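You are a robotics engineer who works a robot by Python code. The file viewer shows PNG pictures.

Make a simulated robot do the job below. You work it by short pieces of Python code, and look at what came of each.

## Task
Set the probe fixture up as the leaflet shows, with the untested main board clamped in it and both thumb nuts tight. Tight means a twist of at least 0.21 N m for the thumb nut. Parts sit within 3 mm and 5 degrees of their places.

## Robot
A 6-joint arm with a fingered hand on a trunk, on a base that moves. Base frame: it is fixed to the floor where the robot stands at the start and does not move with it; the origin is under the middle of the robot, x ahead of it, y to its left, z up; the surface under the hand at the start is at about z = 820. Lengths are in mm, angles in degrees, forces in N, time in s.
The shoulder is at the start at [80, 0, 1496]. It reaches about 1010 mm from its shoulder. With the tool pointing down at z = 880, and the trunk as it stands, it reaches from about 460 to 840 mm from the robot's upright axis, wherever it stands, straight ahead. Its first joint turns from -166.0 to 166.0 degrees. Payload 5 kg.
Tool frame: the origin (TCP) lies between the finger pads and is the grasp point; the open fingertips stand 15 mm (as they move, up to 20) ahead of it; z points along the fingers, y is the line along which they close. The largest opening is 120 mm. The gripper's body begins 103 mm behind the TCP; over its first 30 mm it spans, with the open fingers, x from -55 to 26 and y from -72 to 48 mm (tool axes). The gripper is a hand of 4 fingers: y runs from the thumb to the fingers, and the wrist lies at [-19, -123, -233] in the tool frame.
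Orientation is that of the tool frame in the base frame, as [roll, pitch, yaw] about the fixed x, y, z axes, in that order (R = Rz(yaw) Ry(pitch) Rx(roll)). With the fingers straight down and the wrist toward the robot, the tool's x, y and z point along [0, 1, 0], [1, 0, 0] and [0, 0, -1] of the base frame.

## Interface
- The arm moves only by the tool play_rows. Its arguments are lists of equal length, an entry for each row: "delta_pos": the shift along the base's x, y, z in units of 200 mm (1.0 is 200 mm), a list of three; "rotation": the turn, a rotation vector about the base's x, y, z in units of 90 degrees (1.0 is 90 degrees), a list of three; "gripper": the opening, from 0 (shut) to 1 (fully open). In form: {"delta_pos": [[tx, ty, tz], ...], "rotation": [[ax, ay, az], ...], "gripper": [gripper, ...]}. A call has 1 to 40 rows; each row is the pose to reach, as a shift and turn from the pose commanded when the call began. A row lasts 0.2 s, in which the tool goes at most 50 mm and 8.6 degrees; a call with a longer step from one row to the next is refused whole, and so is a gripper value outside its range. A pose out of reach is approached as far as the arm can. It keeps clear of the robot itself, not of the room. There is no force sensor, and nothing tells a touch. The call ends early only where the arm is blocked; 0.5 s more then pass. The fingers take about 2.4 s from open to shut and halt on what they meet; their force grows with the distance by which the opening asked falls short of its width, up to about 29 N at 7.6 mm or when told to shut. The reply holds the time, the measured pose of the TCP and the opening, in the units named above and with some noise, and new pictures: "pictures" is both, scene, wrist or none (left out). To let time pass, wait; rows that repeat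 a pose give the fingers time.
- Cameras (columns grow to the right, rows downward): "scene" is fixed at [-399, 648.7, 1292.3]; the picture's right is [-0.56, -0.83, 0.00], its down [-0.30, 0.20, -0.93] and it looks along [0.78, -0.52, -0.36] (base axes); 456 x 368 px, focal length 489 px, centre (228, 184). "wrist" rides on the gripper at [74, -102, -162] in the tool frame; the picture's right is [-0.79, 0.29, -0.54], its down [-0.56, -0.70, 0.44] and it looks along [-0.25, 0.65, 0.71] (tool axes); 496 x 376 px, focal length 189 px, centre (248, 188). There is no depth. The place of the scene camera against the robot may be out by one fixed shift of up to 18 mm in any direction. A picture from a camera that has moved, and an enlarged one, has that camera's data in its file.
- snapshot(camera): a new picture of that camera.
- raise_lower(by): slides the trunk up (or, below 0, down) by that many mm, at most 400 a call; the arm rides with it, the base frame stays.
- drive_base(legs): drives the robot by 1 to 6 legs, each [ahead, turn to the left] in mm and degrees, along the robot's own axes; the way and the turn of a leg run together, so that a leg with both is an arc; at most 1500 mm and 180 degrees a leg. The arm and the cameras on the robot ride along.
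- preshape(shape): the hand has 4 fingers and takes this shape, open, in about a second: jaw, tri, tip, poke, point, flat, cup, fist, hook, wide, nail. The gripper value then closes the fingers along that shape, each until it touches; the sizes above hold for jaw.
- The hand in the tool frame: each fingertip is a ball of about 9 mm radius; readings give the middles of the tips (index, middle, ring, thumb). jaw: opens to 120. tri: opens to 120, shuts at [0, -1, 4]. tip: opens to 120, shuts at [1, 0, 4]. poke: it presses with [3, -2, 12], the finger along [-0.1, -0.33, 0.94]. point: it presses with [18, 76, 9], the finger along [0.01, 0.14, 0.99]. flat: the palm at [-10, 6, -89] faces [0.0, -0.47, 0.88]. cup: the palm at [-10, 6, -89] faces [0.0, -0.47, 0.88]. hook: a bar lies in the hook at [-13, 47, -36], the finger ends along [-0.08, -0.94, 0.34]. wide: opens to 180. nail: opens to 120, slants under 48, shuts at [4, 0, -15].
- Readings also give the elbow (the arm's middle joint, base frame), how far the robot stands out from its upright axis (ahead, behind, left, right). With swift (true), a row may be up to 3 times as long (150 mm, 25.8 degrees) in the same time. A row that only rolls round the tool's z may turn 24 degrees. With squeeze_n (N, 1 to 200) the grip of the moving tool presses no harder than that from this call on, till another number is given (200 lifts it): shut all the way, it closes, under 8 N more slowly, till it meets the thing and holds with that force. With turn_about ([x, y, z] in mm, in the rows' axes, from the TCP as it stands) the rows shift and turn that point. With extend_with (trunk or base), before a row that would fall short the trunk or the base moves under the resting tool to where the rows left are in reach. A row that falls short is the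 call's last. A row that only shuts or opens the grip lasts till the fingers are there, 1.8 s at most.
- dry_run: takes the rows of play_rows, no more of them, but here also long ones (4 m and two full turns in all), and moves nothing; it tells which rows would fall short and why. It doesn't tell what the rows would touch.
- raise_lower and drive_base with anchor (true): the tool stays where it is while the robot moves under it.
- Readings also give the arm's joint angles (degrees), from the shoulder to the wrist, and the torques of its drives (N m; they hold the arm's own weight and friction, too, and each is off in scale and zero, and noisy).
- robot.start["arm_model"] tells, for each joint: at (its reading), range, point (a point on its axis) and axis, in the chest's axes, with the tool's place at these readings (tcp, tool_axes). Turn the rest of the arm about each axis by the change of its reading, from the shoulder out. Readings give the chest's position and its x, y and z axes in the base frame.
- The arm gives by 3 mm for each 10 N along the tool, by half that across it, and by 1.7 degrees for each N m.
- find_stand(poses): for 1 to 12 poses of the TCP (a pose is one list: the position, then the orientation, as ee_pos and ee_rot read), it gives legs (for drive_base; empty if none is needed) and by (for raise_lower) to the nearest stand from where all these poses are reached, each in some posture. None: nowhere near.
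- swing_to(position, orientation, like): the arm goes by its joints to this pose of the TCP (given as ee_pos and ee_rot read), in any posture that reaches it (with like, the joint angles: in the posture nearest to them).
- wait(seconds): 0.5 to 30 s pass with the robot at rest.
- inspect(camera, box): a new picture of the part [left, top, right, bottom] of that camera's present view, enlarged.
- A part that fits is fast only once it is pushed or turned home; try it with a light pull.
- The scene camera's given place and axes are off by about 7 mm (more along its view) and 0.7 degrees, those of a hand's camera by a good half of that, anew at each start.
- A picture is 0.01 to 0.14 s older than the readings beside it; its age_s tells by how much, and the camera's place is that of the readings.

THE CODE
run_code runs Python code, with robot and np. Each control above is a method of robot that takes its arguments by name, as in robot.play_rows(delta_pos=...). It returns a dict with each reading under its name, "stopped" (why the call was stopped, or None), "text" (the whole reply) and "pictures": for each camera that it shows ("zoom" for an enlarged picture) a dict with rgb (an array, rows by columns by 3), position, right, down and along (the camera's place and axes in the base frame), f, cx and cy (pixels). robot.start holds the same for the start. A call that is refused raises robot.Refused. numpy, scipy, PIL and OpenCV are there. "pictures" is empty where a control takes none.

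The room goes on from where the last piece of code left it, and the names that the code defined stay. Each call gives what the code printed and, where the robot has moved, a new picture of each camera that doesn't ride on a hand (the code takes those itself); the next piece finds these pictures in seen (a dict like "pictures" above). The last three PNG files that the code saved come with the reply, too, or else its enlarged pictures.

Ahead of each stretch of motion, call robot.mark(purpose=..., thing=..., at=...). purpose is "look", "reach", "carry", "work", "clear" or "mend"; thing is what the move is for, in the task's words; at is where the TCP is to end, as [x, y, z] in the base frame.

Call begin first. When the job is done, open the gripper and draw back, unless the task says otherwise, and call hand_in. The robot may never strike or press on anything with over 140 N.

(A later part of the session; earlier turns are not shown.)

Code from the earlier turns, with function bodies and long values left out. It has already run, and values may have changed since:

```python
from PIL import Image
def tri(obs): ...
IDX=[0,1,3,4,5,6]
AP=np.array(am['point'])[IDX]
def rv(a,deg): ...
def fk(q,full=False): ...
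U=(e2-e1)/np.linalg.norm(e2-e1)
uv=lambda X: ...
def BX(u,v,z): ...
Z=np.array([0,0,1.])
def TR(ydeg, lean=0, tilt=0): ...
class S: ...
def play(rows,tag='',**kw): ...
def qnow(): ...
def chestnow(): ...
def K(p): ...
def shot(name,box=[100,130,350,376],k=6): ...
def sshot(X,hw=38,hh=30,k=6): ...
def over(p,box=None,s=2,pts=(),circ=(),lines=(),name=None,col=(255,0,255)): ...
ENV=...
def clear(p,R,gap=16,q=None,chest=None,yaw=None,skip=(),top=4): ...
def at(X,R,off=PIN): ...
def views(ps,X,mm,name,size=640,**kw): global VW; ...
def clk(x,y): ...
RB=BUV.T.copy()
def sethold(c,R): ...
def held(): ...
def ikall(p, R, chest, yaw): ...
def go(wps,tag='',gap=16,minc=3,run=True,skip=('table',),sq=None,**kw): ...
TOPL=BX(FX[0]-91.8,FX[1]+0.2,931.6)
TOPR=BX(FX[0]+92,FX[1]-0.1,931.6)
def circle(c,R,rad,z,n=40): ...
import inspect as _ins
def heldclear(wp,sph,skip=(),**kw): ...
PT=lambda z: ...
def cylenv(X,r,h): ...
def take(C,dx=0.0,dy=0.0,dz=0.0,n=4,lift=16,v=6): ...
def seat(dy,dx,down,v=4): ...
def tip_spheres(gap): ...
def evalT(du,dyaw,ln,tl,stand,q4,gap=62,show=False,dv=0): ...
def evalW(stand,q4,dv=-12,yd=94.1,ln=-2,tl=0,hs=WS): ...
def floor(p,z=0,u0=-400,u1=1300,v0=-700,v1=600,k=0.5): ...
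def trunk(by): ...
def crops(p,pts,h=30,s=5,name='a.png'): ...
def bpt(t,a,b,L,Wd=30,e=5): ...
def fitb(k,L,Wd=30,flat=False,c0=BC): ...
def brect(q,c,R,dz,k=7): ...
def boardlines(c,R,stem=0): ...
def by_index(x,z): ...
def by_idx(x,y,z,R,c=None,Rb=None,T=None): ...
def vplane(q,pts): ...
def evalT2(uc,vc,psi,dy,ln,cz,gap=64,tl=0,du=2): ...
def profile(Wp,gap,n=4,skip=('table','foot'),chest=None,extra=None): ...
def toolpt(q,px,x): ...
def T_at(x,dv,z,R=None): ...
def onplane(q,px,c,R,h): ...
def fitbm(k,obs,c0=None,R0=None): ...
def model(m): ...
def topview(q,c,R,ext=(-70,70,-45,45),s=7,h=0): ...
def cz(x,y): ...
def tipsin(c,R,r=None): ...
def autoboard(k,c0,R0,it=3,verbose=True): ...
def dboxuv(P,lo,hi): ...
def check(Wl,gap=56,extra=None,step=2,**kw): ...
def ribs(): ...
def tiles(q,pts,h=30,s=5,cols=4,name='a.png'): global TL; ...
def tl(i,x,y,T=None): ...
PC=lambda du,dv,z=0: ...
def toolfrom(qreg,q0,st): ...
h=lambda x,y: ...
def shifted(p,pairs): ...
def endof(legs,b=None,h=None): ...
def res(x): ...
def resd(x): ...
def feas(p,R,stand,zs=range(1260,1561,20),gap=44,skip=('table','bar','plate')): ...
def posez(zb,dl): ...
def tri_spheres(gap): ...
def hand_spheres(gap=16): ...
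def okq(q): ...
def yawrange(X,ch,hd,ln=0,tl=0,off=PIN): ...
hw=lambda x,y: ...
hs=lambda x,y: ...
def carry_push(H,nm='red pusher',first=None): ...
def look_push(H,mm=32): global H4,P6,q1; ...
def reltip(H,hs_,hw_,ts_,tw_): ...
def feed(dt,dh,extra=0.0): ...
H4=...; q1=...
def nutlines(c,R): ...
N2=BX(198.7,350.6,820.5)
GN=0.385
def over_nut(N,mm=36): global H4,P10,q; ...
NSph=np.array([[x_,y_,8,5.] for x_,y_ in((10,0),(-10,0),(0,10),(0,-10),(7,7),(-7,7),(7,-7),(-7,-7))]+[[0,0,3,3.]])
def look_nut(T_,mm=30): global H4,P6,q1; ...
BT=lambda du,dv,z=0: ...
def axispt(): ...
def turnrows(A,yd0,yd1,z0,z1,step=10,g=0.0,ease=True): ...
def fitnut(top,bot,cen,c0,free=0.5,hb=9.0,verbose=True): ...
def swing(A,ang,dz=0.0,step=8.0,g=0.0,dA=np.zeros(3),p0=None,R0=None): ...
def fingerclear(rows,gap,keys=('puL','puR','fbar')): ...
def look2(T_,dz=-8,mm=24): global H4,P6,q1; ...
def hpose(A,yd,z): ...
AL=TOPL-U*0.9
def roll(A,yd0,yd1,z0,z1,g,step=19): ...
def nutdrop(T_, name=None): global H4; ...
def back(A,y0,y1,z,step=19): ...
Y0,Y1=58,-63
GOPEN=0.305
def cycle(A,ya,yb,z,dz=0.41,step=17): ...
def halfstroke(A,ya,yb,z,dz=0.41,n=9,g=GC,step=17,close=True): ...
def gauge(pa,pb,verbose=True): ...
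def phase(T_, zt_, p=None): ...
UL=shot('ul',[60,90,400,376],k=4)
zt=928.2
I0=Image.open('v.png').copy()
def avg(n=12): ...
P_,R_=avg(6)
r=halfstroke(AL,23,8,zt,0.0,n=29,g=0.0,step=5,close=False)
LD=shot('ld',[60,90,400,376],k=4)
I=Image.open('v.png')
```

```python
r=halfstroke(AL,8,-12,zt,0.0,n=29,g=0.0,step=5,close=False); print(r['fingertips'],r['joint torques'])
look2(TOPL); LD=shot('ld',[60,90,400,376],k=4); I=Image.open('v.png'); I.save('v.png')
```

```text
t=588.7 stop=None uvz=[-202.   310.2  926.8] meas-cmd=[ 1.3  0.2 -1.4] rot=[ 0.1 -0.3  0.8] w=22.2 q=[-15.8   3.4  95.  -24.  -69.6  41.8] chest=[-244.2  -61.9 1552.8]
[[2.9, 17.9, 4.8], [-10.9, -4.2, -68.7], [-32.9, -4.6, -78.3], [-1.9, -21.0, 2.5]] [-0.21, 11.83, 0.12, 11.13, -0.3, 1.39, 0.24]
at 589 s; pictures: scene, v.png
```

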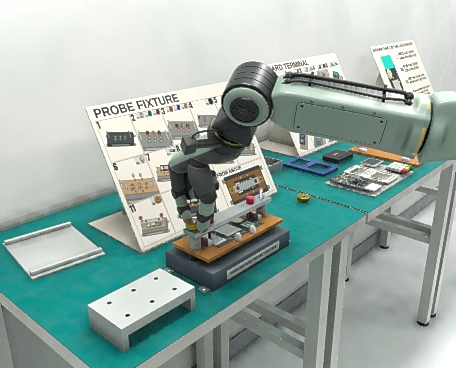

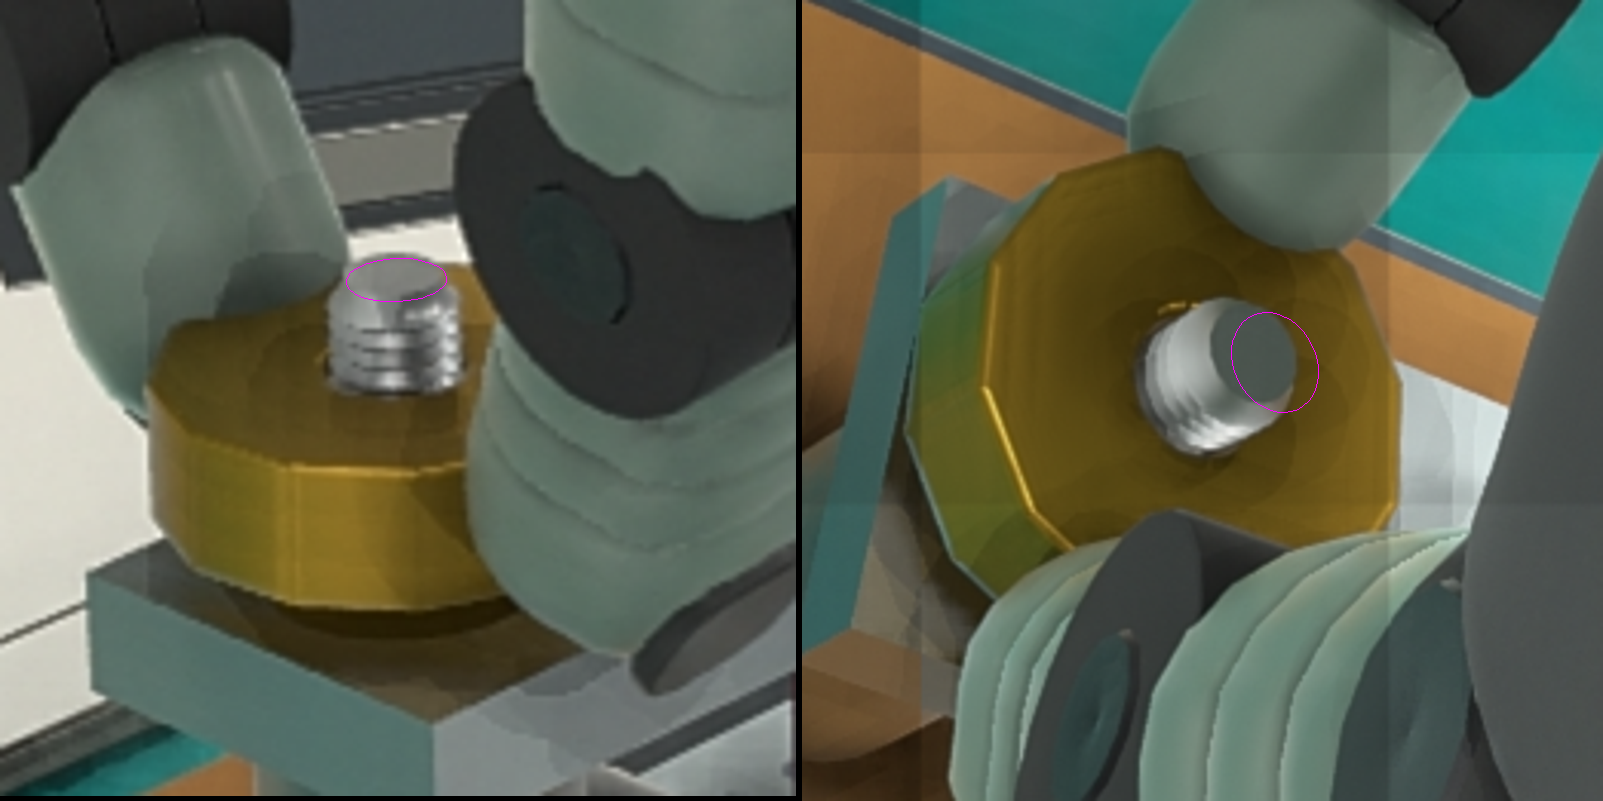

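```python
r=halfstroke(AL,-12,-32,zt,0.0,n=29,g=0.0,step=5,close=False); print(r['fingertips'],r['joint torques'])
look2(TOPL); LD=shot('ld',[60,90,400,376],k=4); I=Image.open('v.png'); I.save('v.png')
```

```text
t=590.0 stop=None uvz=[-203.3  309.1  928.3] meas-cmd=[-0.4 -0.5  0.1] rot=[ 0.  -0.3  1.1] w=22.3 q=[-20.2   7.5  90.  -33.3 -80.3  64.1] chest=[-244.4  -62.2 1552.9]
[[3.2, 18.9, 4.3], [-10.9, -4.2, -68.7], [-32.9, -4.6, -78.3], [-2.1, -21.8, 3.2]] [-0.83, 13.08, -0.36, 10.52, -0.64, 1.47, 0.27]
at 590 s; pictures: scene, v.png
```

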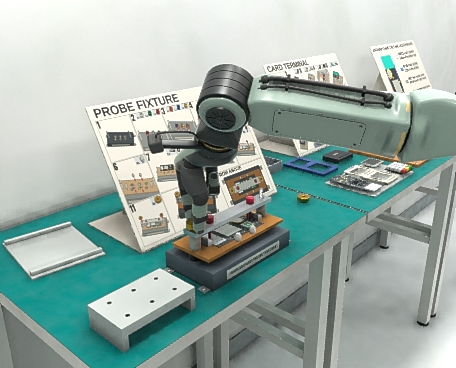

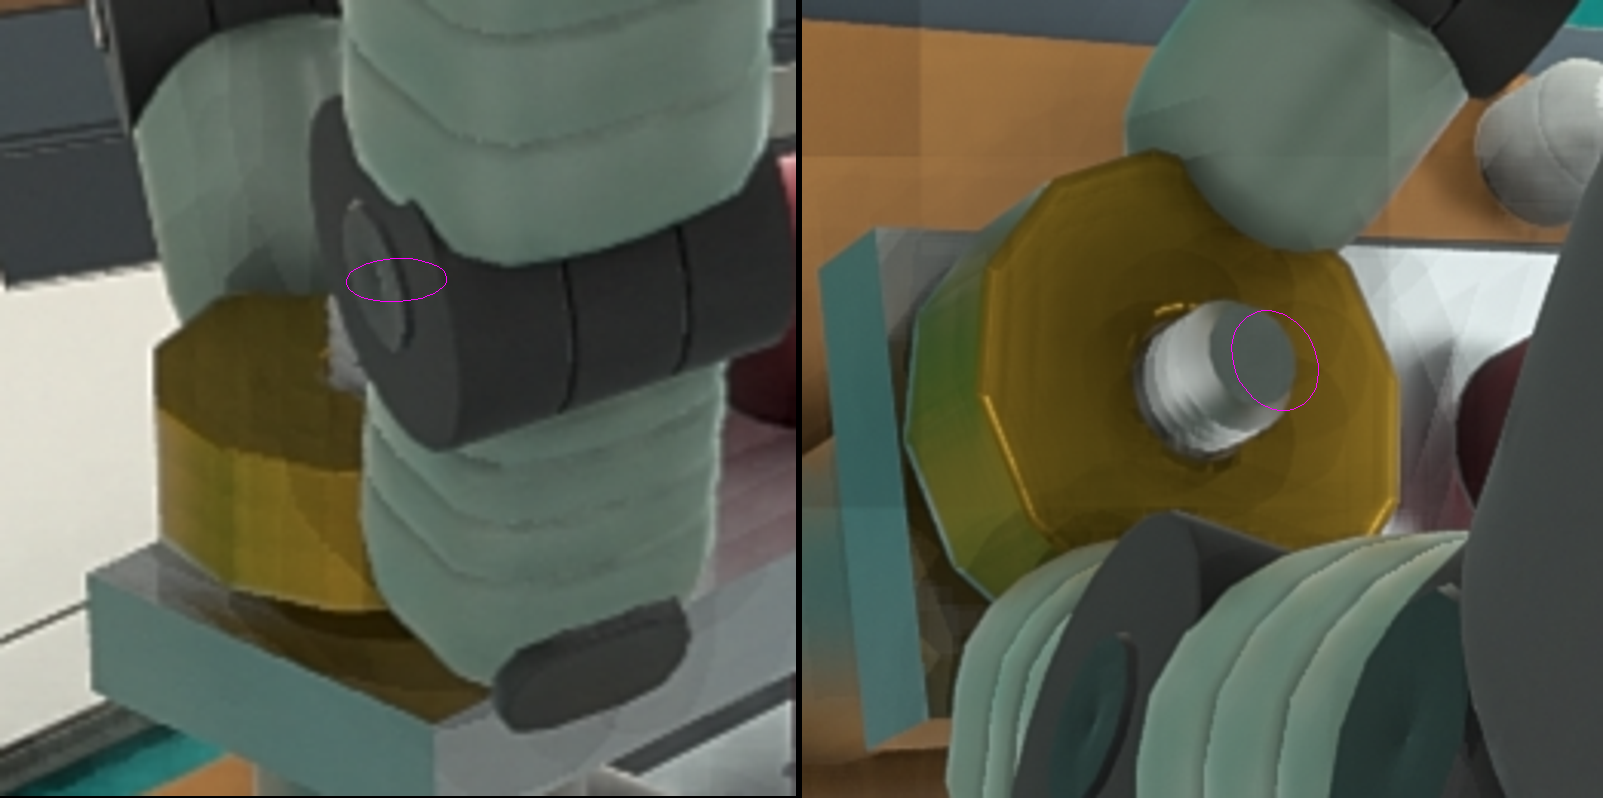

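```python
rl=S.last
r=play([(S.p.copy(),S.R.copy(),GOPEN)],'open'); print(r['fingertips']); print(rl['joint torques'],r['joint torques'])
UL=shot('ul',[60,90,400,376],k=4); gauge(LD,UL)
look2(TOPL); I=Image.open('v.png'); I.save('v.png')
```

```text
t=591.5 stop=None uvz=[-203.7  309.2  927.9] meas-cmd=[-0.7 -0.4 -0.3] rot=[-0.1 -0.2  0.6] w=39.8 q=[-20.2   7.7  89.7 -33.4 -80.6  64.4] chest=[-244.1  -61.8 1552.9]
[[1.4, 28.3, 4.9], [-11.8, -3.4, -56.9], [-33.1, -8.2, -65.4], [0.3, -29.2, 2.8]]
[-0.83, 13.08, -0.36, 10.52, -0.64, 1.47, 0.27] [-0.49, 11.66, 0.27, 10.59, -0.72, 0.85, -0.02]
n 200 med 0.08 rot(u,v,z) [-0.084, -0.019, -0.533] shift [-0.58, 0.89, 0.01] => twist 0.31 N m
at 591 s; pictures: scene, v.png
```

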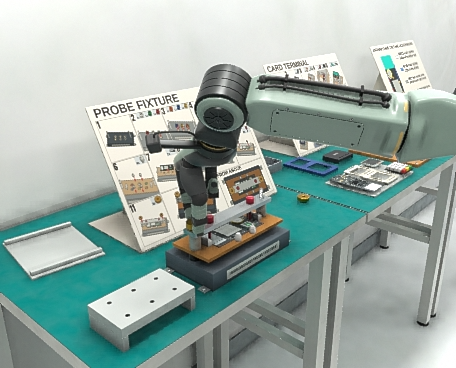

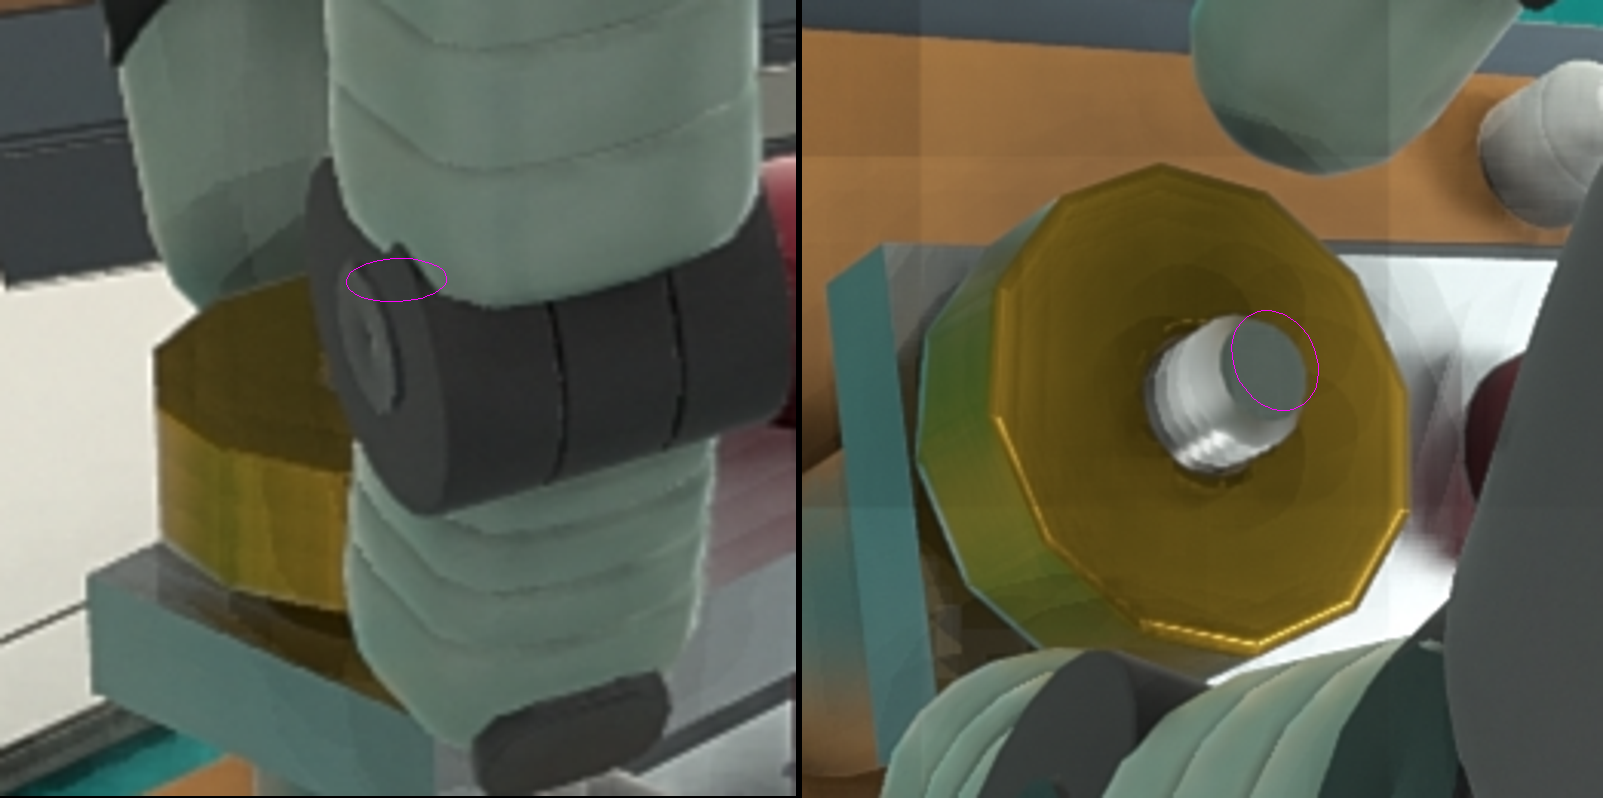

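```python
r=halfstroke(AL,-32,-60,zt,0.0,n=29,g=0.0,step=5); print(r['fingertips'],r['joint torques'])
look2(TOPL); LD=shot('ld',[60,90,400,376],k=4); I=Image.open('v.png'); I.save('v.png')
```

```text
t=594.6 stop=None uvz=[-203.2  309.1  927.6] meas-cmd=[-0.5  0.1 -0.6] rot=[-0.1 -0.3  0.9] w=22.6 q=[-22.7  15.9  78.5 -37.4 -96.   90.7] chest=[-244.   -61.7 1552.9]
[[6.2, 16.6, 4.4], [-11.3, -4.0, -68.7], [-33.2, -5.1, -78.4], [-6.0, -23.1, 2.2]] [-0.39, 13.98, 0.01, 9.44, -1.12, 0.12, 0.23]
at 595 s; pictures: scene, v.png
```

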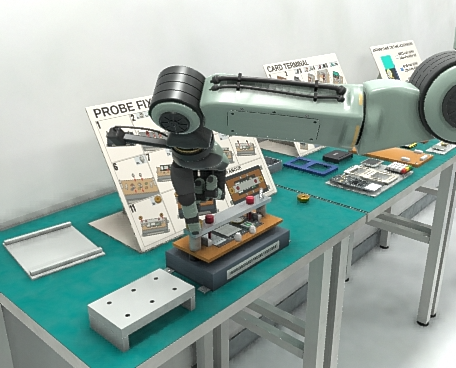

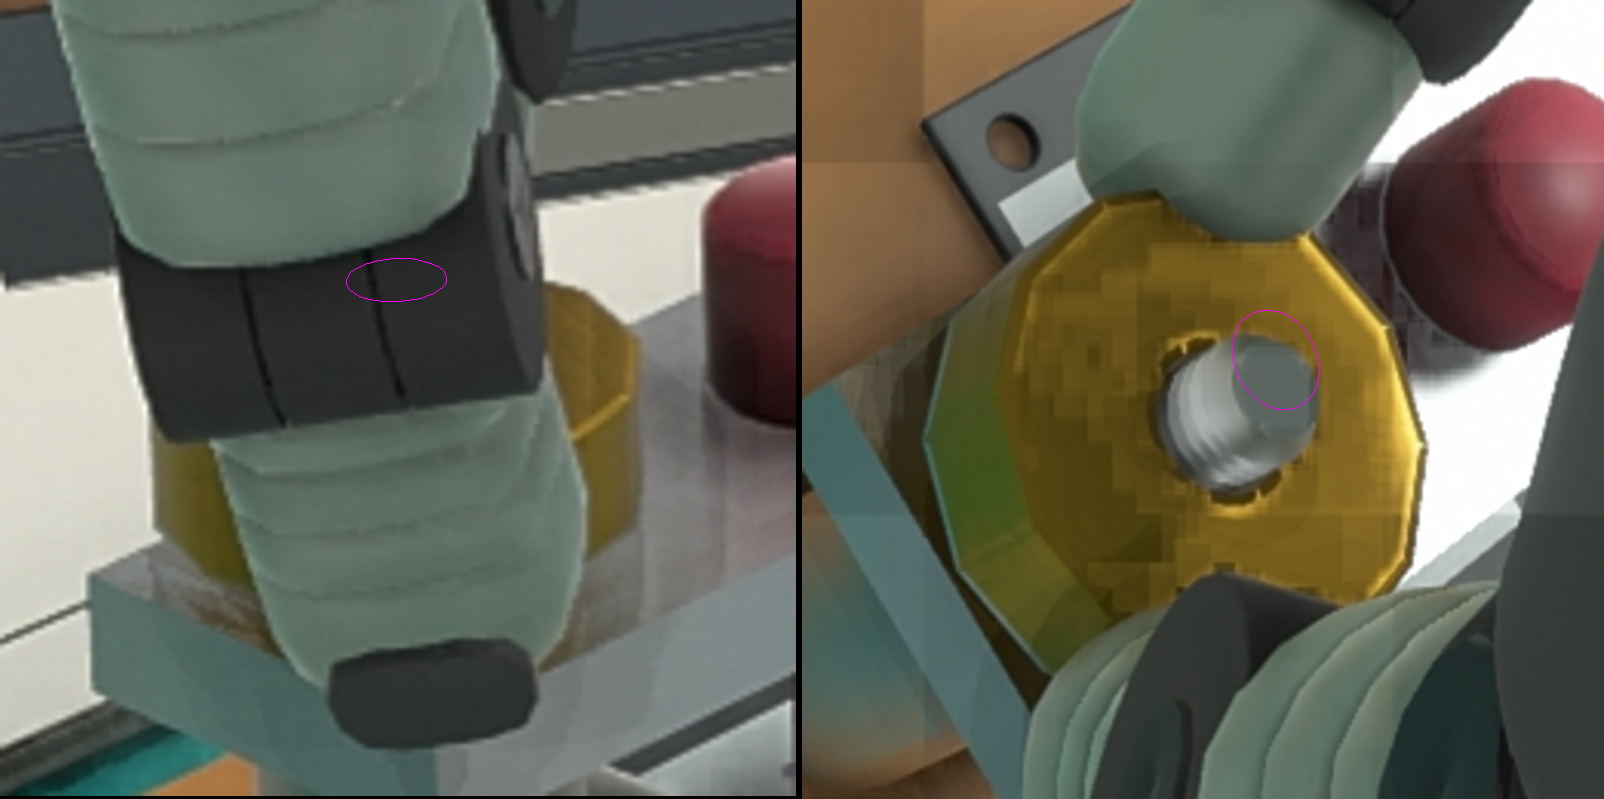

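```python
rl=S.last
r=play([(S.p.copy(),S.R.copy(),GOPEN)],'open'); print(r['fingertips']); print(rl['joint torques'],r['joint torques'])
UL=shot('ul',[60,90,400,376],k=4); gauge(LD,UL)
look2(TOPL); I=Image.open('v.png'); I.save('v.png')
c,y=chestnow()
for yd in(-30,-15,0,15,30,45):
    R=TR(yd,0,0); p_=at(N2+Z*11.8,R); q=ikall(p_,R,c,y); print(yd,None if q is None else (q.round(),clear(p_,R,46,q,c,y,skip=('table','nut2'),top=2)))
```

```text
t=596.1 stop=None uvz=[-202.9  309.5  928.1] meas-cmd=[-0.2  0.4 -0.1] rot=[ 0.1 -0.2  0.3] w=38.3 q=[-22.7  16.1  78.5 -37.3 -96.4  90.9] chest=[-244.   -61.7 1552.9]
[[0.6, 28.3, 5.5], [-11.4, -4.7, -57.6], [-32.9, -8.5, -66.4], [-0.8, -29.5, 4.9]]
[-0.39, 13.98, 0.01, 9.44, -1.12, 0.12, 0.23] [-0.36, 13.94, 0.26, 9.52, -0.85, 0.34, -0.11]
n 182 med 0.13 rot(u,v,z) [-0.037, 0.044, -0.436] shift [0.0, -0.28, 0.88] => twist 0.26 N m
Traceback (most recent call last):
  File "code315", line 8, in <module>
    R=TR(yd,0,0); p_=at(N2+Z*11.8,R); q=ikall(p_,R,c,y); print(yd,None if q is None else (q.round(),clear(p_,R,46,q,c,y,skip=('table','nut2'),top=2)))
                                        ~~~~~^^^^^^^^^^
  File "code41", line 7, in ikall
    q,e=ik(p,R,chest,yaw,s,40); q[3]=(q[3]+180)%360-180; q[5]=(q[5]+180)%360-180
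        ~~^^^^^^^^^^^^^^^^^^^^
  File "code12", line 8, in ik
    pp,RR,pts,axs=fk(q,True)
                  ~~^^^^^^^^
  File "code7", line 13, in fk
    pts.append(R@AP[i]+t); axs.append(R@AX[i])
                                      ~^~~~~~
ValueError: matmul: Input operand 1 does not have enough dimensions (has 0, gufunc core with signature (n?,k),(k,m?)->(n?,m?) requires 1)
at 596 s; pictures: scene, v.png
```

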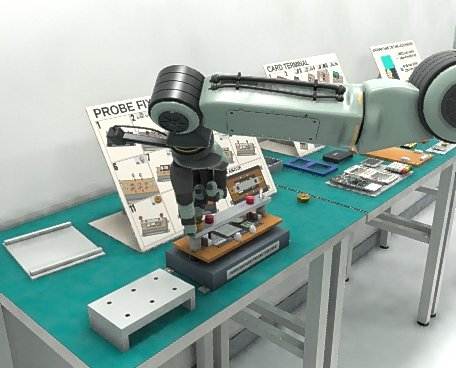

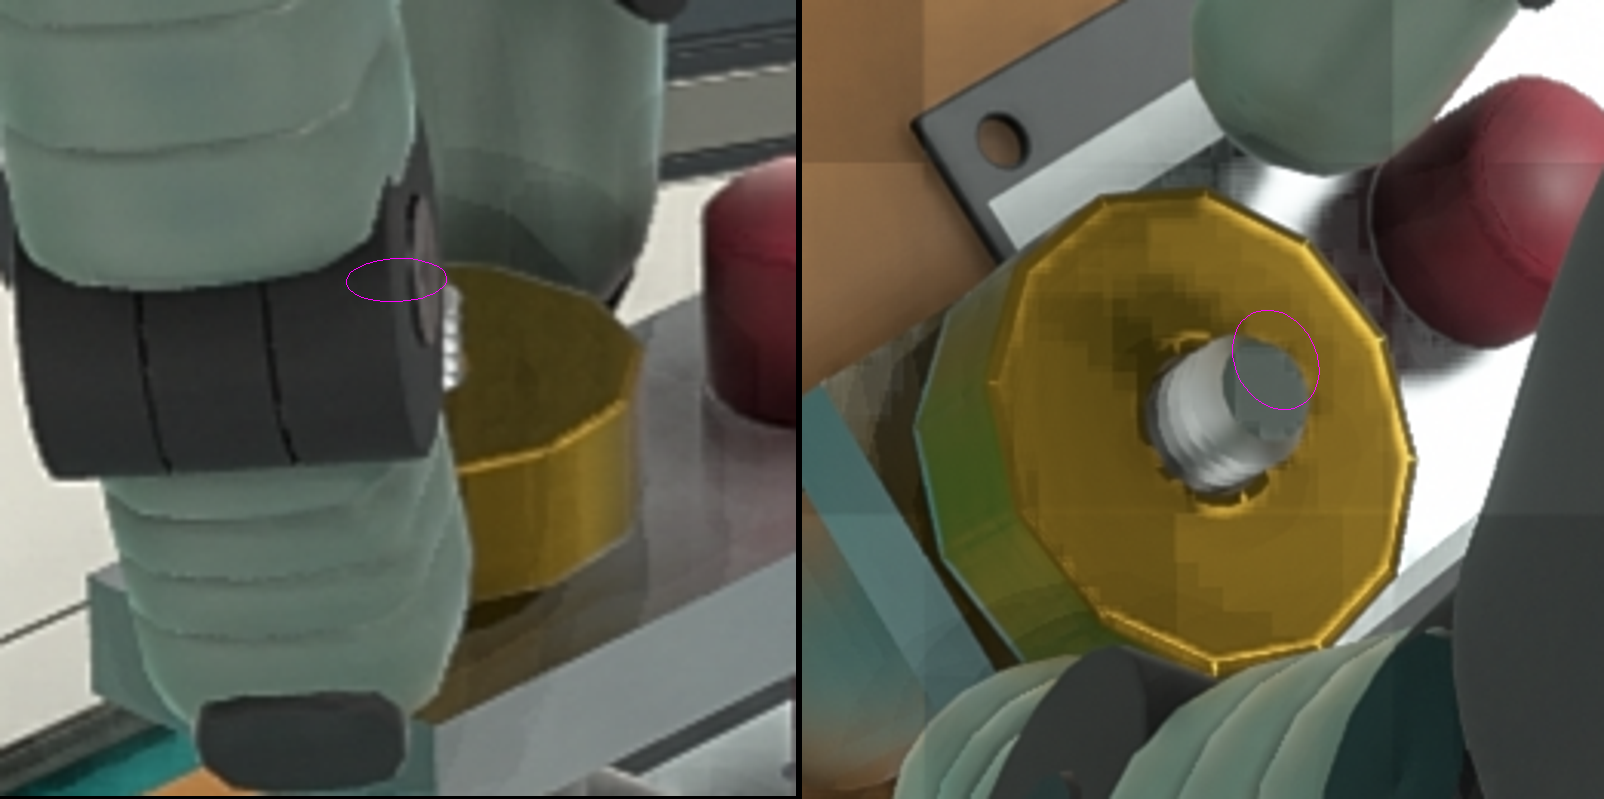

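```python
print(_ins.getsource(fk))
NAX=np.array([0.5,-1.3])
am=robot.start['arm_model']; print(len(AP))
AX=np.array(am['axis'],float)[IDX] if len(AP)==6 else np.array(am['axis'],float)
AX=AX/np.maximum(np.linalg.norm(AX,axis=1),1e-9)[:,None]
def hpose(A,yd,z):
    R=TR(yd,0,0); return np.r_[A[:2],z]-R@np.r_[NAX,0],R
c,y=chestnow(); p_,R_=fk(qnow())[:2]; print('fk check',uv(rv(Z,y)@p_+c),uv(S.p))
for yd in(-45,-30,-15,0,15,30,45):
    R=TR(yd,0,0); p_=at(N2+Z*11.8,R); q=ikall(p_,R,c,y); print(yd,None if q is None else (q.round(),clear(p_,R,46,q,c,y,skip=('table','nut2'),top=2)))
```

```text
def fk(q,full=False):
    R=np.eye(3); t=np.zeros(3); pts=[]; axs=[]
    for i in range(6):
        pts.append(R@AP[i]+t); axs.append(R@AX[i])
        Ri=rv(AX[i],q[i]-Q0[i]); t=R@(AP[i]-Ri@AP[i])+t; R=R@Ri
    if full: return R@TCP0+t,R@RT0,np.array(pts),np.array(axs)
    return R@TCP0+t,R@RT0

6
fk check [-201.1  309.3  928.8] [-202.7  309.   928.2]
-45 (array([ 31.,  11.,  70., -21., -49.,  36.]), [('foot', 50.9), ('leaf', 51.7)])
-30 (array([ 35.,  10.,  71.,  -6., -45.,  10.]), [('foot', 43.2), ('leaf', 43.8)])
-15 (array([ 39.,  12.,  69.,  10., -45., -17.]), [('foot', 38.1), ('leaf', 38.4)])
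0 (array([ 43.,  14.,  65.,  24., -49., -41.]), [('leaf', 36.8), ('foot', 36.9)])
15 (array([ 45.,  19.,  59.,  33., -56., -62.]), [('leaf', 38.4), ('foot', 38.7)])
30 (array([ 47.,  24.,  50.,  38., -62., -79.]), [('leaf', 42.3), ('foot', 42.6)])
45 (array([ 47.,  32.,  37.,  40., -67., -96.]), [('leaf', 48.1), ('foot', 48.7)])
at 596 s; pictures: none, as the robot has not moved
```

```python
ENV['nutL']=cylenv(np.r_[TOPL[:2],912.3],15,14)
RN2=TR(22,0,0); N2=BX(198.7,350.6,820.3)
pg=at(N2+Z*11.9,RN2)+RN2@np.array([0.3,0.3,0])
robot.mark(purpose='reach',thing='second thumb nut',at=list(map(float,pg)))
w=[(S.p+Z*30,None,GOPEN,14),(BX(-110,312,972),TR(-36,0,0),0.35,38),(BX(40,325,965),TR(-4,0,0),GN,42),(pg+Z*55-U*18,RN2,GN,40),(pg+Z*15,RN2,GN,18),(pg+Z*1.5,RN2,GN,7)]
r=go(w,'toNut2',gap=37,minc=1,skip=('table',),blend=0.9)
if r: over_nut(N2,42)
ps2=sshot(PT(915),hw=66,hh=44); over(K(ps2),None,1.6,name='b.png')
```

```text
toNut2 n 22 clear [('nutL', (1.0, 0)), ('fbar', (2.8, 0)), ('puL', (3.9, 0)), ('nut2', (5.5, 20))] | q [-22.8  -0.8  55.8 -37.5 -99.3 -69.7] [ 46.   20.9 106.6  35.4 -59.1  91.2] | every row is in reach
t=600.8 stop=None uvz=[200.5 351.7 836.7] meas-cmd=[ 1.1  0.5 -1. ] rot=[-0.3 -0.1  0.6] w=45.8 q=[ 46.1  21.   55.6  35.4 -59.2 -70.4] chest=[-243.9  -62.1 1552.9]
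tips [187.6 381.1 832.6] [212.  319.8 834. ] mid-C [ 1.1 -0.2 13. ]
at 601 s; pictures: scene, v.png, b.png
```

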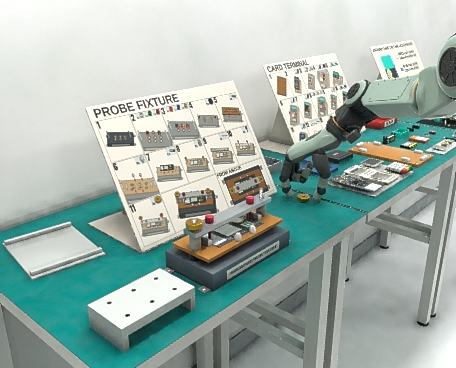

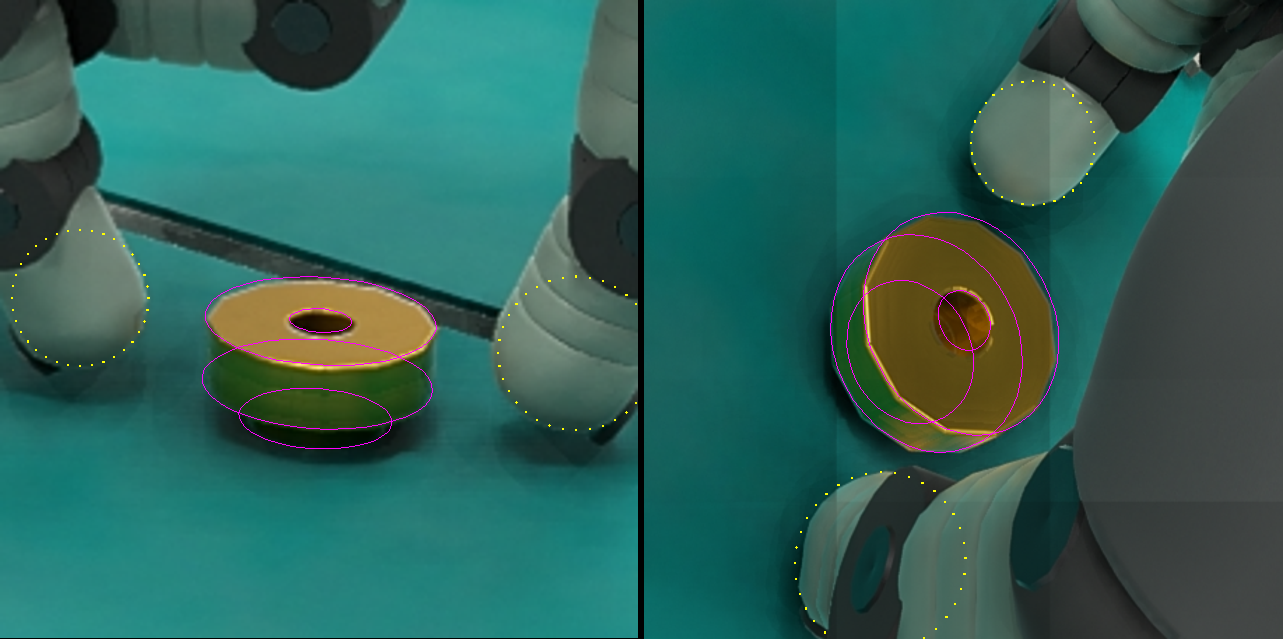

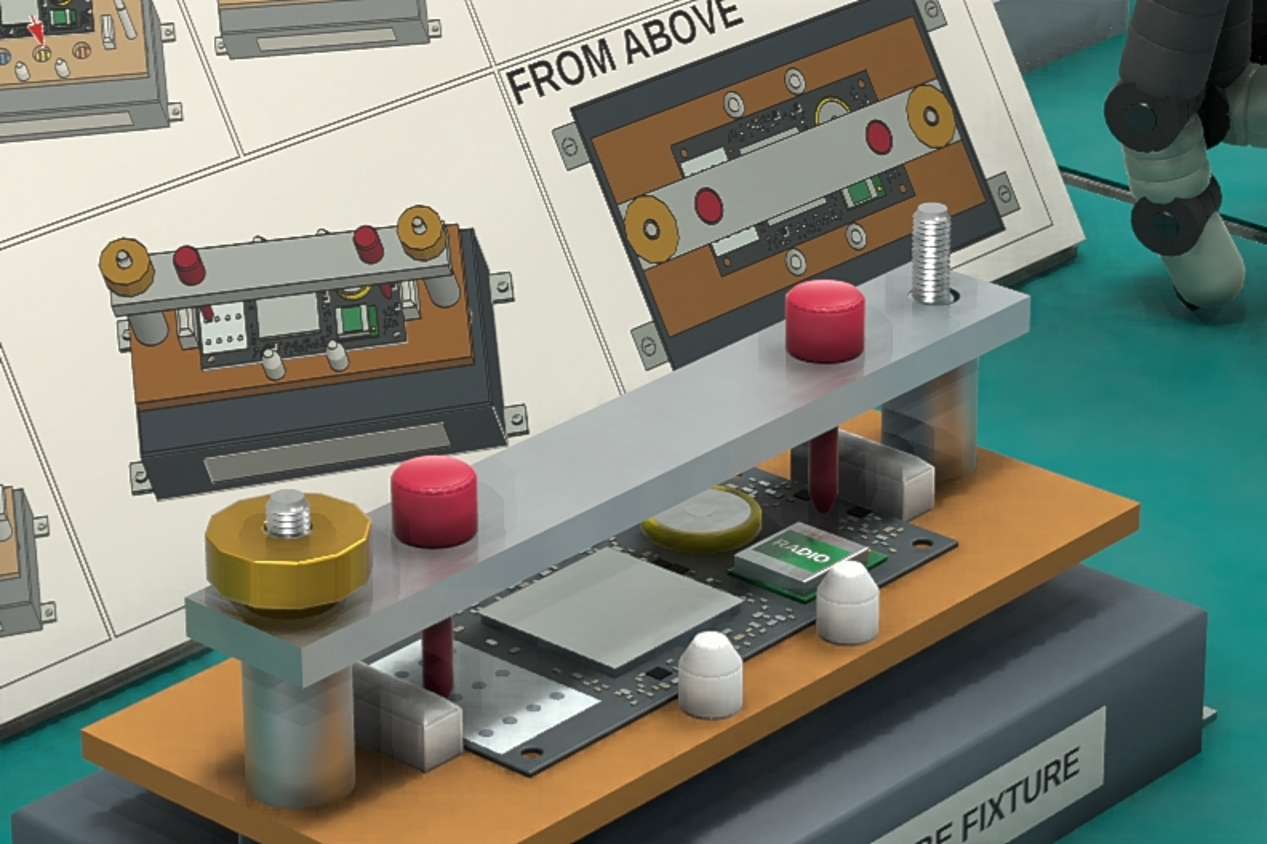

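```python
r=take(N2,dx=0.3,dy=0.0,dz=-1.4,n=8)
ENV.pop('nut2',None)
robot.mark(purpose='carry',thing='second thumb nut',at=list(map(float,TOPR+Z*1)))
if 20<r['gripper_width']<33:
    r=go([(S.p+Z*10,None,0,5),(S.p+Z*34-U*6,None,0,12)],'liftNut',gap=28,minc=3,blend=0.5); print(r['fingertips'])
    c,R=held(); over_nut(c,30)
```

```text
t=601.7 stop=None uvz=[199.  351.6 836. ] meas-cmd=[-0.1  0.5 -0.3] rot=[-0.3 -0.1  0.6] w=29.5 q=[ 46.1  21.1  55.3  35.5 -59.  -70.6] chest=[-244.   -61.9 1552.9]
[[1.1, 23.9, 4.1], [-11.0, -4.2, -54.6], [-33.3, -8.7, -65.5], [0.2, -24.5, 3.9]]
liftNut n 6 clear [('leaf', (46.0, 0)), ('foot', (46.3, 0)), ('brace', (56.4, 0)), ('tray', (112.6, 0))] | q [ 45.4  18.5  55.8  33.2 -64.6 -69.6] [ 46.   20.9  65.1  35.4 -59.1 -64.7] | every row is in reach
t=603.3 stop=None uvz=[194.5 350.9 868.8] meas-cmd=[ 1.4 -0.2 -1.5] rot=[-0.3 -0.1  0.6] w=25.5 q=[ 45.5  18.6  65.   33.2 -64.7 -65.4] chest=[-243.8  -62.  1552.9]
[[0.8, 21.3, 5.0], [-11.7, -2.3, -69.0], [-34.0, -6.3, -77.7], [0.0, -20.6, 2.2]]
tips [184.4 370.6 865.3] [200.9 332.  868.1] mid-C [-0.1  0.7 12.4]
at 603 s; pictures: scene, v.png
```

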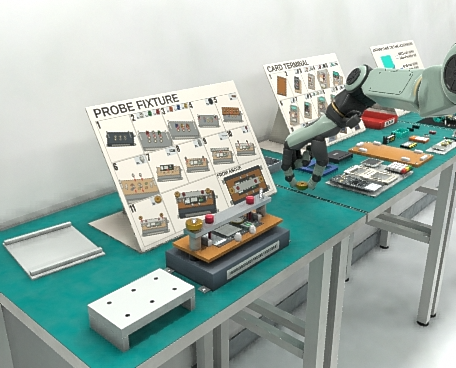

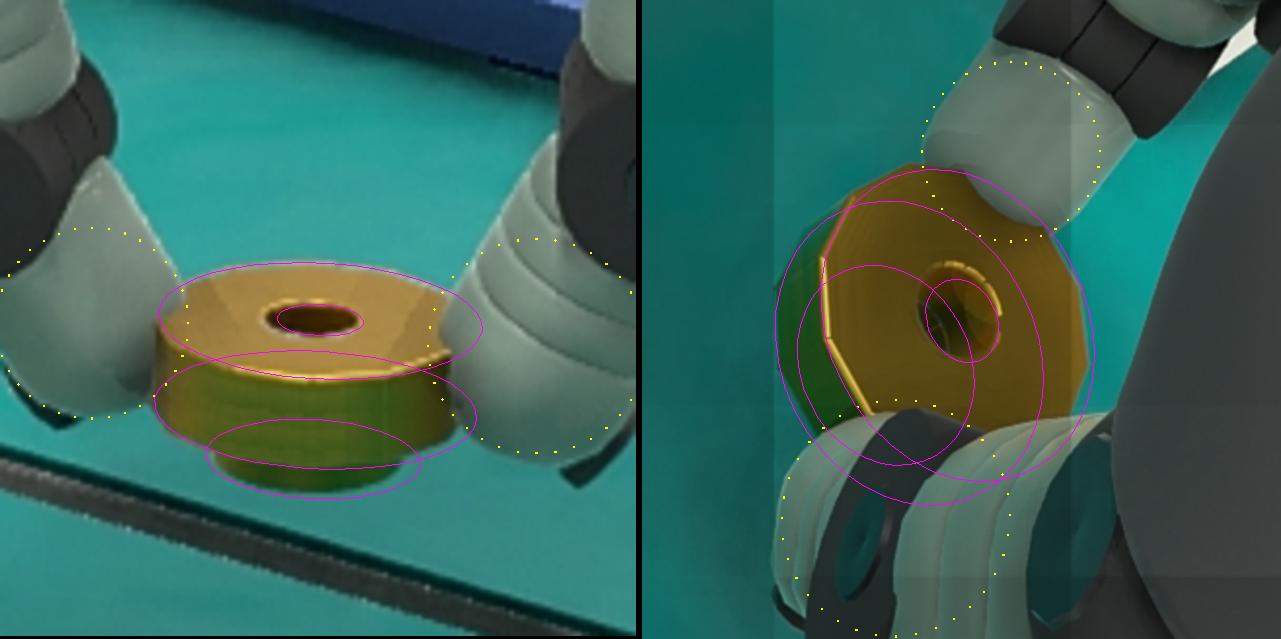

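```python
print(uv(S.p),uv(held()[0]))
```

```text
[193.1 351.1 870.3] [192.7 350.6 854.3]
at 603 s; pictures: none, as the robot has not moved
```

```python
Xt,e=tri([clk(312,318),clk(960,311)]); print(uv(Xt),e,uv(held()[0]+Z*14))
sethold(Xt-Z*14,RB); print(S.hc)
Rh=TR(58,0,0); tgt=TOPR+Z*3.5
ph=tgt-Rh@S.hc
print(uv(ph))
wp=[(S.p+Z*55,TR(26,0,0),0),(BX(140,335,968),TR(36,0,0),0),(ph+Z*22+U*20,TR(56,0,0),0),(ph+Z*10,Rh,0,14),(ph,Rh,0,6)]
heldclear(wp,NSph); go(wp,'nut2',gap=30,run=False)
print(fingerclear([hpose(TOPR,y,929) +(0,) for y in range(-70,75,5)],30),fingerclear([hpose(TOPR,y,929) +(0,) for y in range(-58,64,5)],37))
print(fingerclear([hpose(TOPL,y,928.2) +(0,) for y in range(-58,64,5)],37))
for y in range(-80,90,10): print(y,clear(*hpose(TOPR,y,928.2),37,top=3))
```

```text
[191.8 350.8 868.7] [0.1, 0.1] [192.7 350.6 868.3]
[ 1.3  0.3 15.6]
[-18.4 309.5 950.7]
held clear [('postR', (3.1, 14)), ('puR', (21.1, 14)), ('fbar', (22.7, 14)), ('slR', (31.0, 14))]
nut2 n 15 clear [('postR', (12.1, 14)), ('puR', (15.8, 14)), ('fbar', (24.3, 14)), ('slR', (33.9, 14))] | q [ 26.7   9.8  65.5  32.6 -91.  -69.6] [ 45.5  18.5  93.5  35.1 -64.9 -63.5] | every row is in reach
{'puR': (-2.0, 28, 70), 'fbar': (2.1, 0, -70), 'puL': (94.2, 28, 70)} {'puR': (-0.7, 24, 62), 'fbar': (2.3, 0, -58), 'puL': (95.3, 24, 62)}
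{'fbar': (1.3, 24, 62), 'puL': (0.5, 24, 62), 'puR': (95.0, 4, -38)}
-80 [('puR', -6.2), ('fbar', 1.3), ('postR', 10.6)]
-70 [('puR', -3.3), ('fbar', 1.3), ('postR', 10.6)]
-60 [('puR', 0.6), ('fbar', 1.4), ('postR', 10.7)]
-50 [('fbar', 2.8), ('puR', 4.8), ('postR', 10.7)]
-40 [('fbar', 3.4), ('puR', 9.2), ('postR', 10.7)]
-30 [('fbar', 4.4), ('postR', 10.7), ('puR', 13.6)]
-20 [('fbar', 5.4), ('postR', 10.7), ('slR', 15.7)]
-10 [('fbar', 6.1), ('postR', 10.7), ('slR', 15.7)]
0 [('fbar', 6.2), ('postR', 10.7), ('slR', 15.7)]
10 [('fbar', 5.8), ('postR', 10.7), ('slR', 15.7)]
20 [('fbar', 4.8), ('postR', 10.7), ('slR', 15.8)]
30 [('fbar', 3.6), ('postR', 10.7), ('puR', 13.5)]
40 [('fbar', 2.4), ('puR', 9.0), ('postR', 10.7)]
50 [('fbar', 1.8), ('puR', 4.5), ('postR', 10.7)]
60 [('puR', 0.2), ('fbar', 1.8), ('postR', 10.7)]
70 [('puR', -3.7), ('fbar', 1.8), ('postR', 10.6)]
80 [('puR', -6.4), ('fbar', 1.8), ('postR', 10.6)]
at 603 s; pictures: scene
```

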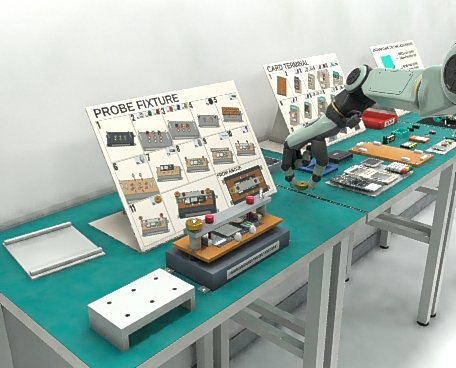

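```python
Rh=TR(55,0,0); ph=tgt-Rh@S.hc
wp=[(S.p+Z*55,TR(26,0,0),0),(BX(140,335,968),TR(36,0,0),0),(ph+Z*22+U*20,TR(53,0,0),0),(ph+Z*10,Rh,0,14),(ph,Rh,0,6)]
robot.mark(purpose='carry',thing='second thumb nut',at=ph.tolist())
r=go(wp,'nut2',gap=30)
c,R=look_nut(TOPR)
```

```text
nut2 n 15 clear [('postR', (12.1, 14)), ('puR', (16.3, 14)), ('fbar', (24.3, 14)), ('slR', (33.9, 14))] | q [ 26.5   8.9  65.5  32.6 -89.6 -66.9] [ 45.5  18.5  94.6  34.3 -64.9 -63.5] | every row is in reach
t=606.5 stop=None uvz=[-17.6 309.6 950.1] meas-cmd=[ 0.8  0.2 -0.6] rot=[ 0.2 -0.2  0.4] w=25.5 q=[ 26.9   9.   91.9  34.7 -86.9 -67.7] chest=[-243.9  -61.9 1552.9]
at 607 s; pictures: scene, v.png
```

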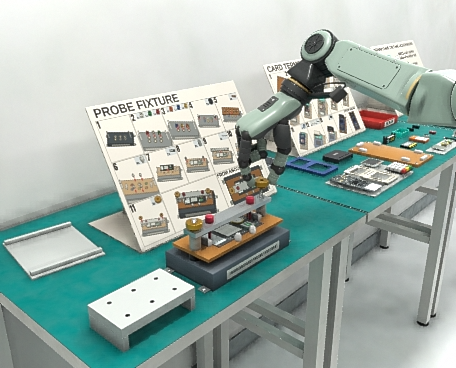

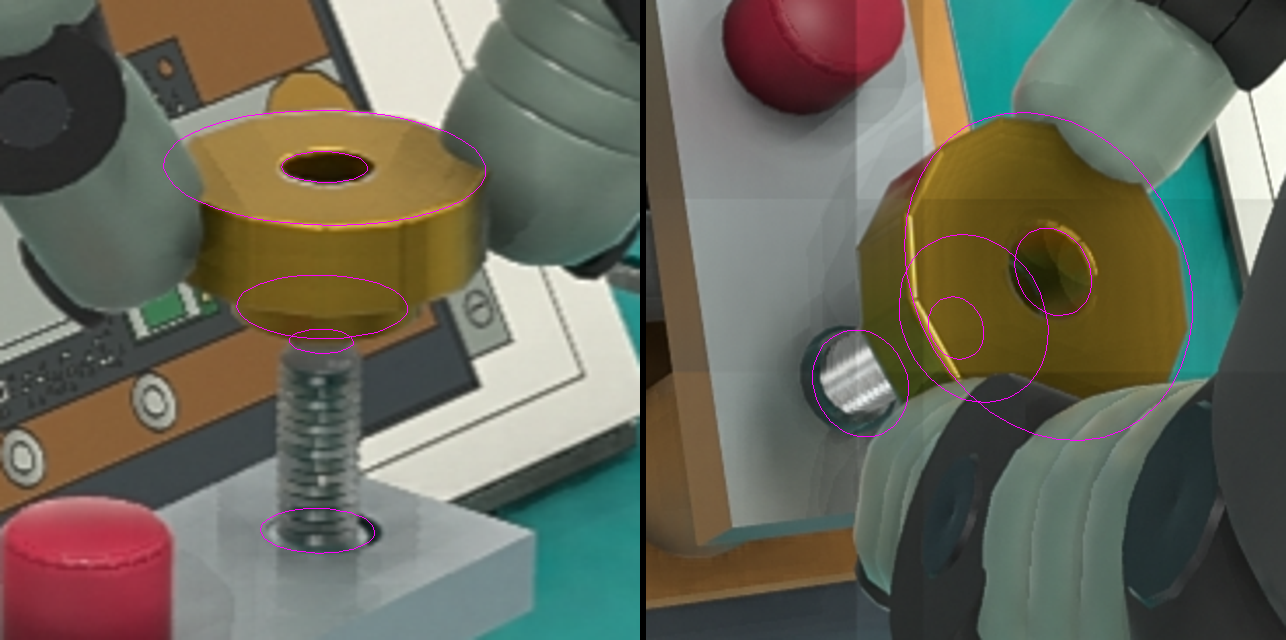

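```python
Xn,e=tri([clk(327,165),clk(1053,267)]); print('nut',uv(Xn),e,uv(c+Z*14))
Xp,e=tri([clk(320,531),clk(852,381)]); print('post at bar',uv(Xp),e,uv(TOPR))
views([K(H4),q1],TOPR-Z*10,16,'v.png',size=700,lines=[circle(TOPR,np.eye(3),4,z) for z in (-19.3,-10,-1)])
```

```text
nut [-19.6 308.1 949.6] [0.1, 0.1] [-19.3 308.5 949.1]
post at bar [-19.7 307.7 912.5] [0.2, 0.2] [-19.3 308.5 931.6]
at 607 s; pictures: v.png
```

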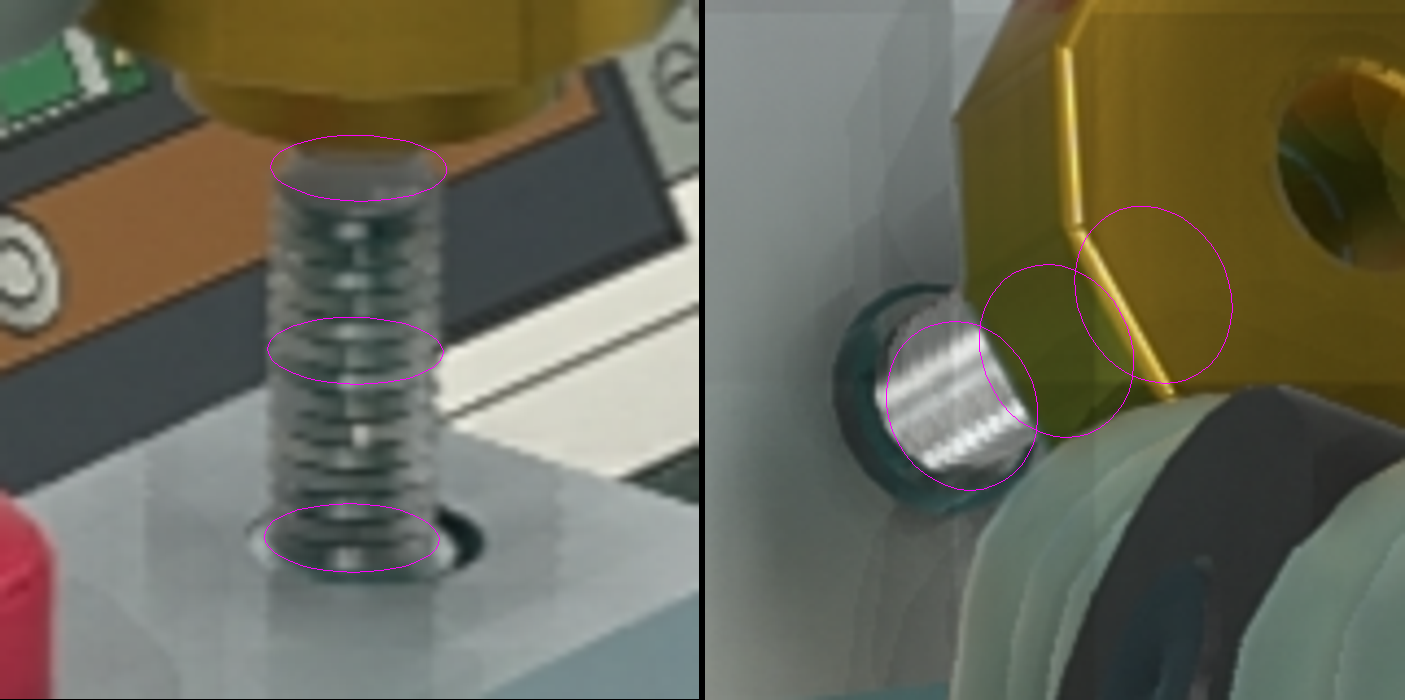

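```python
sethold(Xn-Z*14,held()[1])
r=go([(S.p-Z*8,None,0,2.5)],'nut2 on',gap=30,minc=0)
c,R=look_nut(TOPR)
```

```text
nut2 on n 7 clear [('postR', (8.1, 5)), ('puR', (10.1, 6)), ('fbar', (16.3, 6)), ('slR', (26.2, 6))] | q [ 26.6   8.8  90.8  34.3 -86.8 -67.7] [ 26.6   8.9  92.1  34.4 -85.7 -66.9] | every row is in reach
t=608.0 stop=None uvz=[-16.8 309.4 942.3] meas-cmd=[ 1.6 -0.  -0.4] rot=[ 0.2 -0.2  0.4] w=25.6 q=[ 27.    8.9  90.8  34.9 -85.9 -68.5] chest=[-244.   -61.6 1552.9]
at 608 s; pictures: scene, v.png
```

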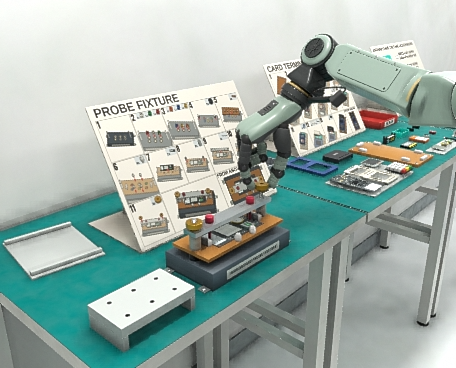

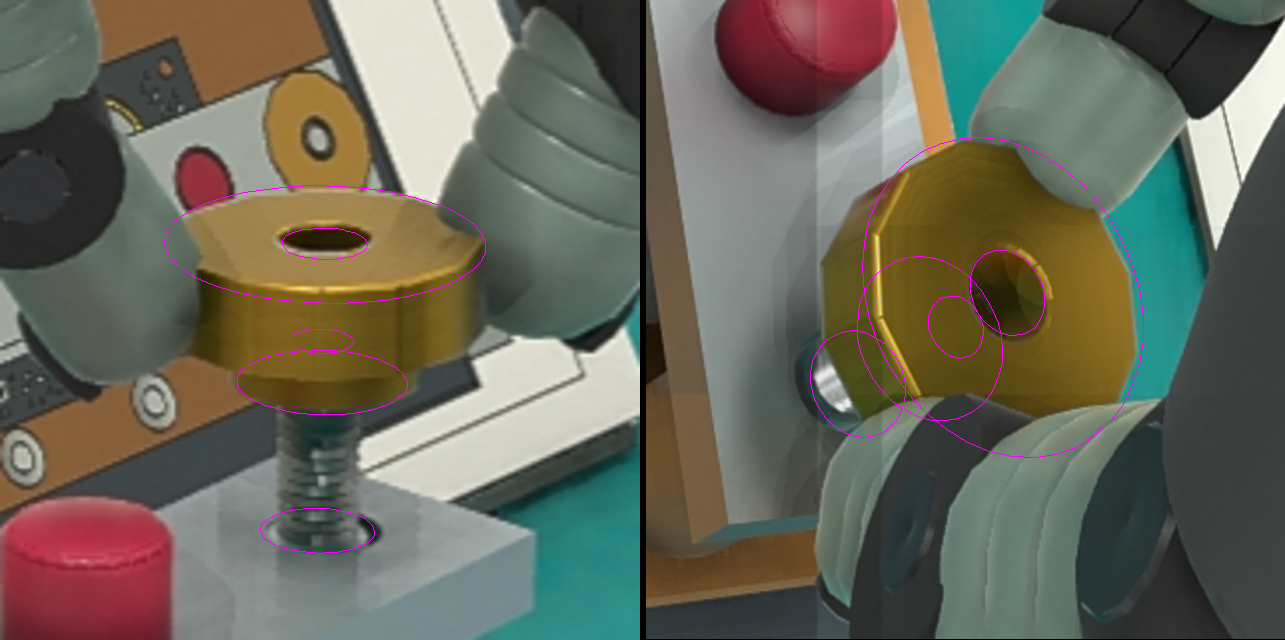

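```python
views([K(H4),q1],c+Z*9,22,'v.png',size=800)
print(uv(c))
```

```text
[-19.6 308.1 927.6]
at 608 s; pictures: v.png
```

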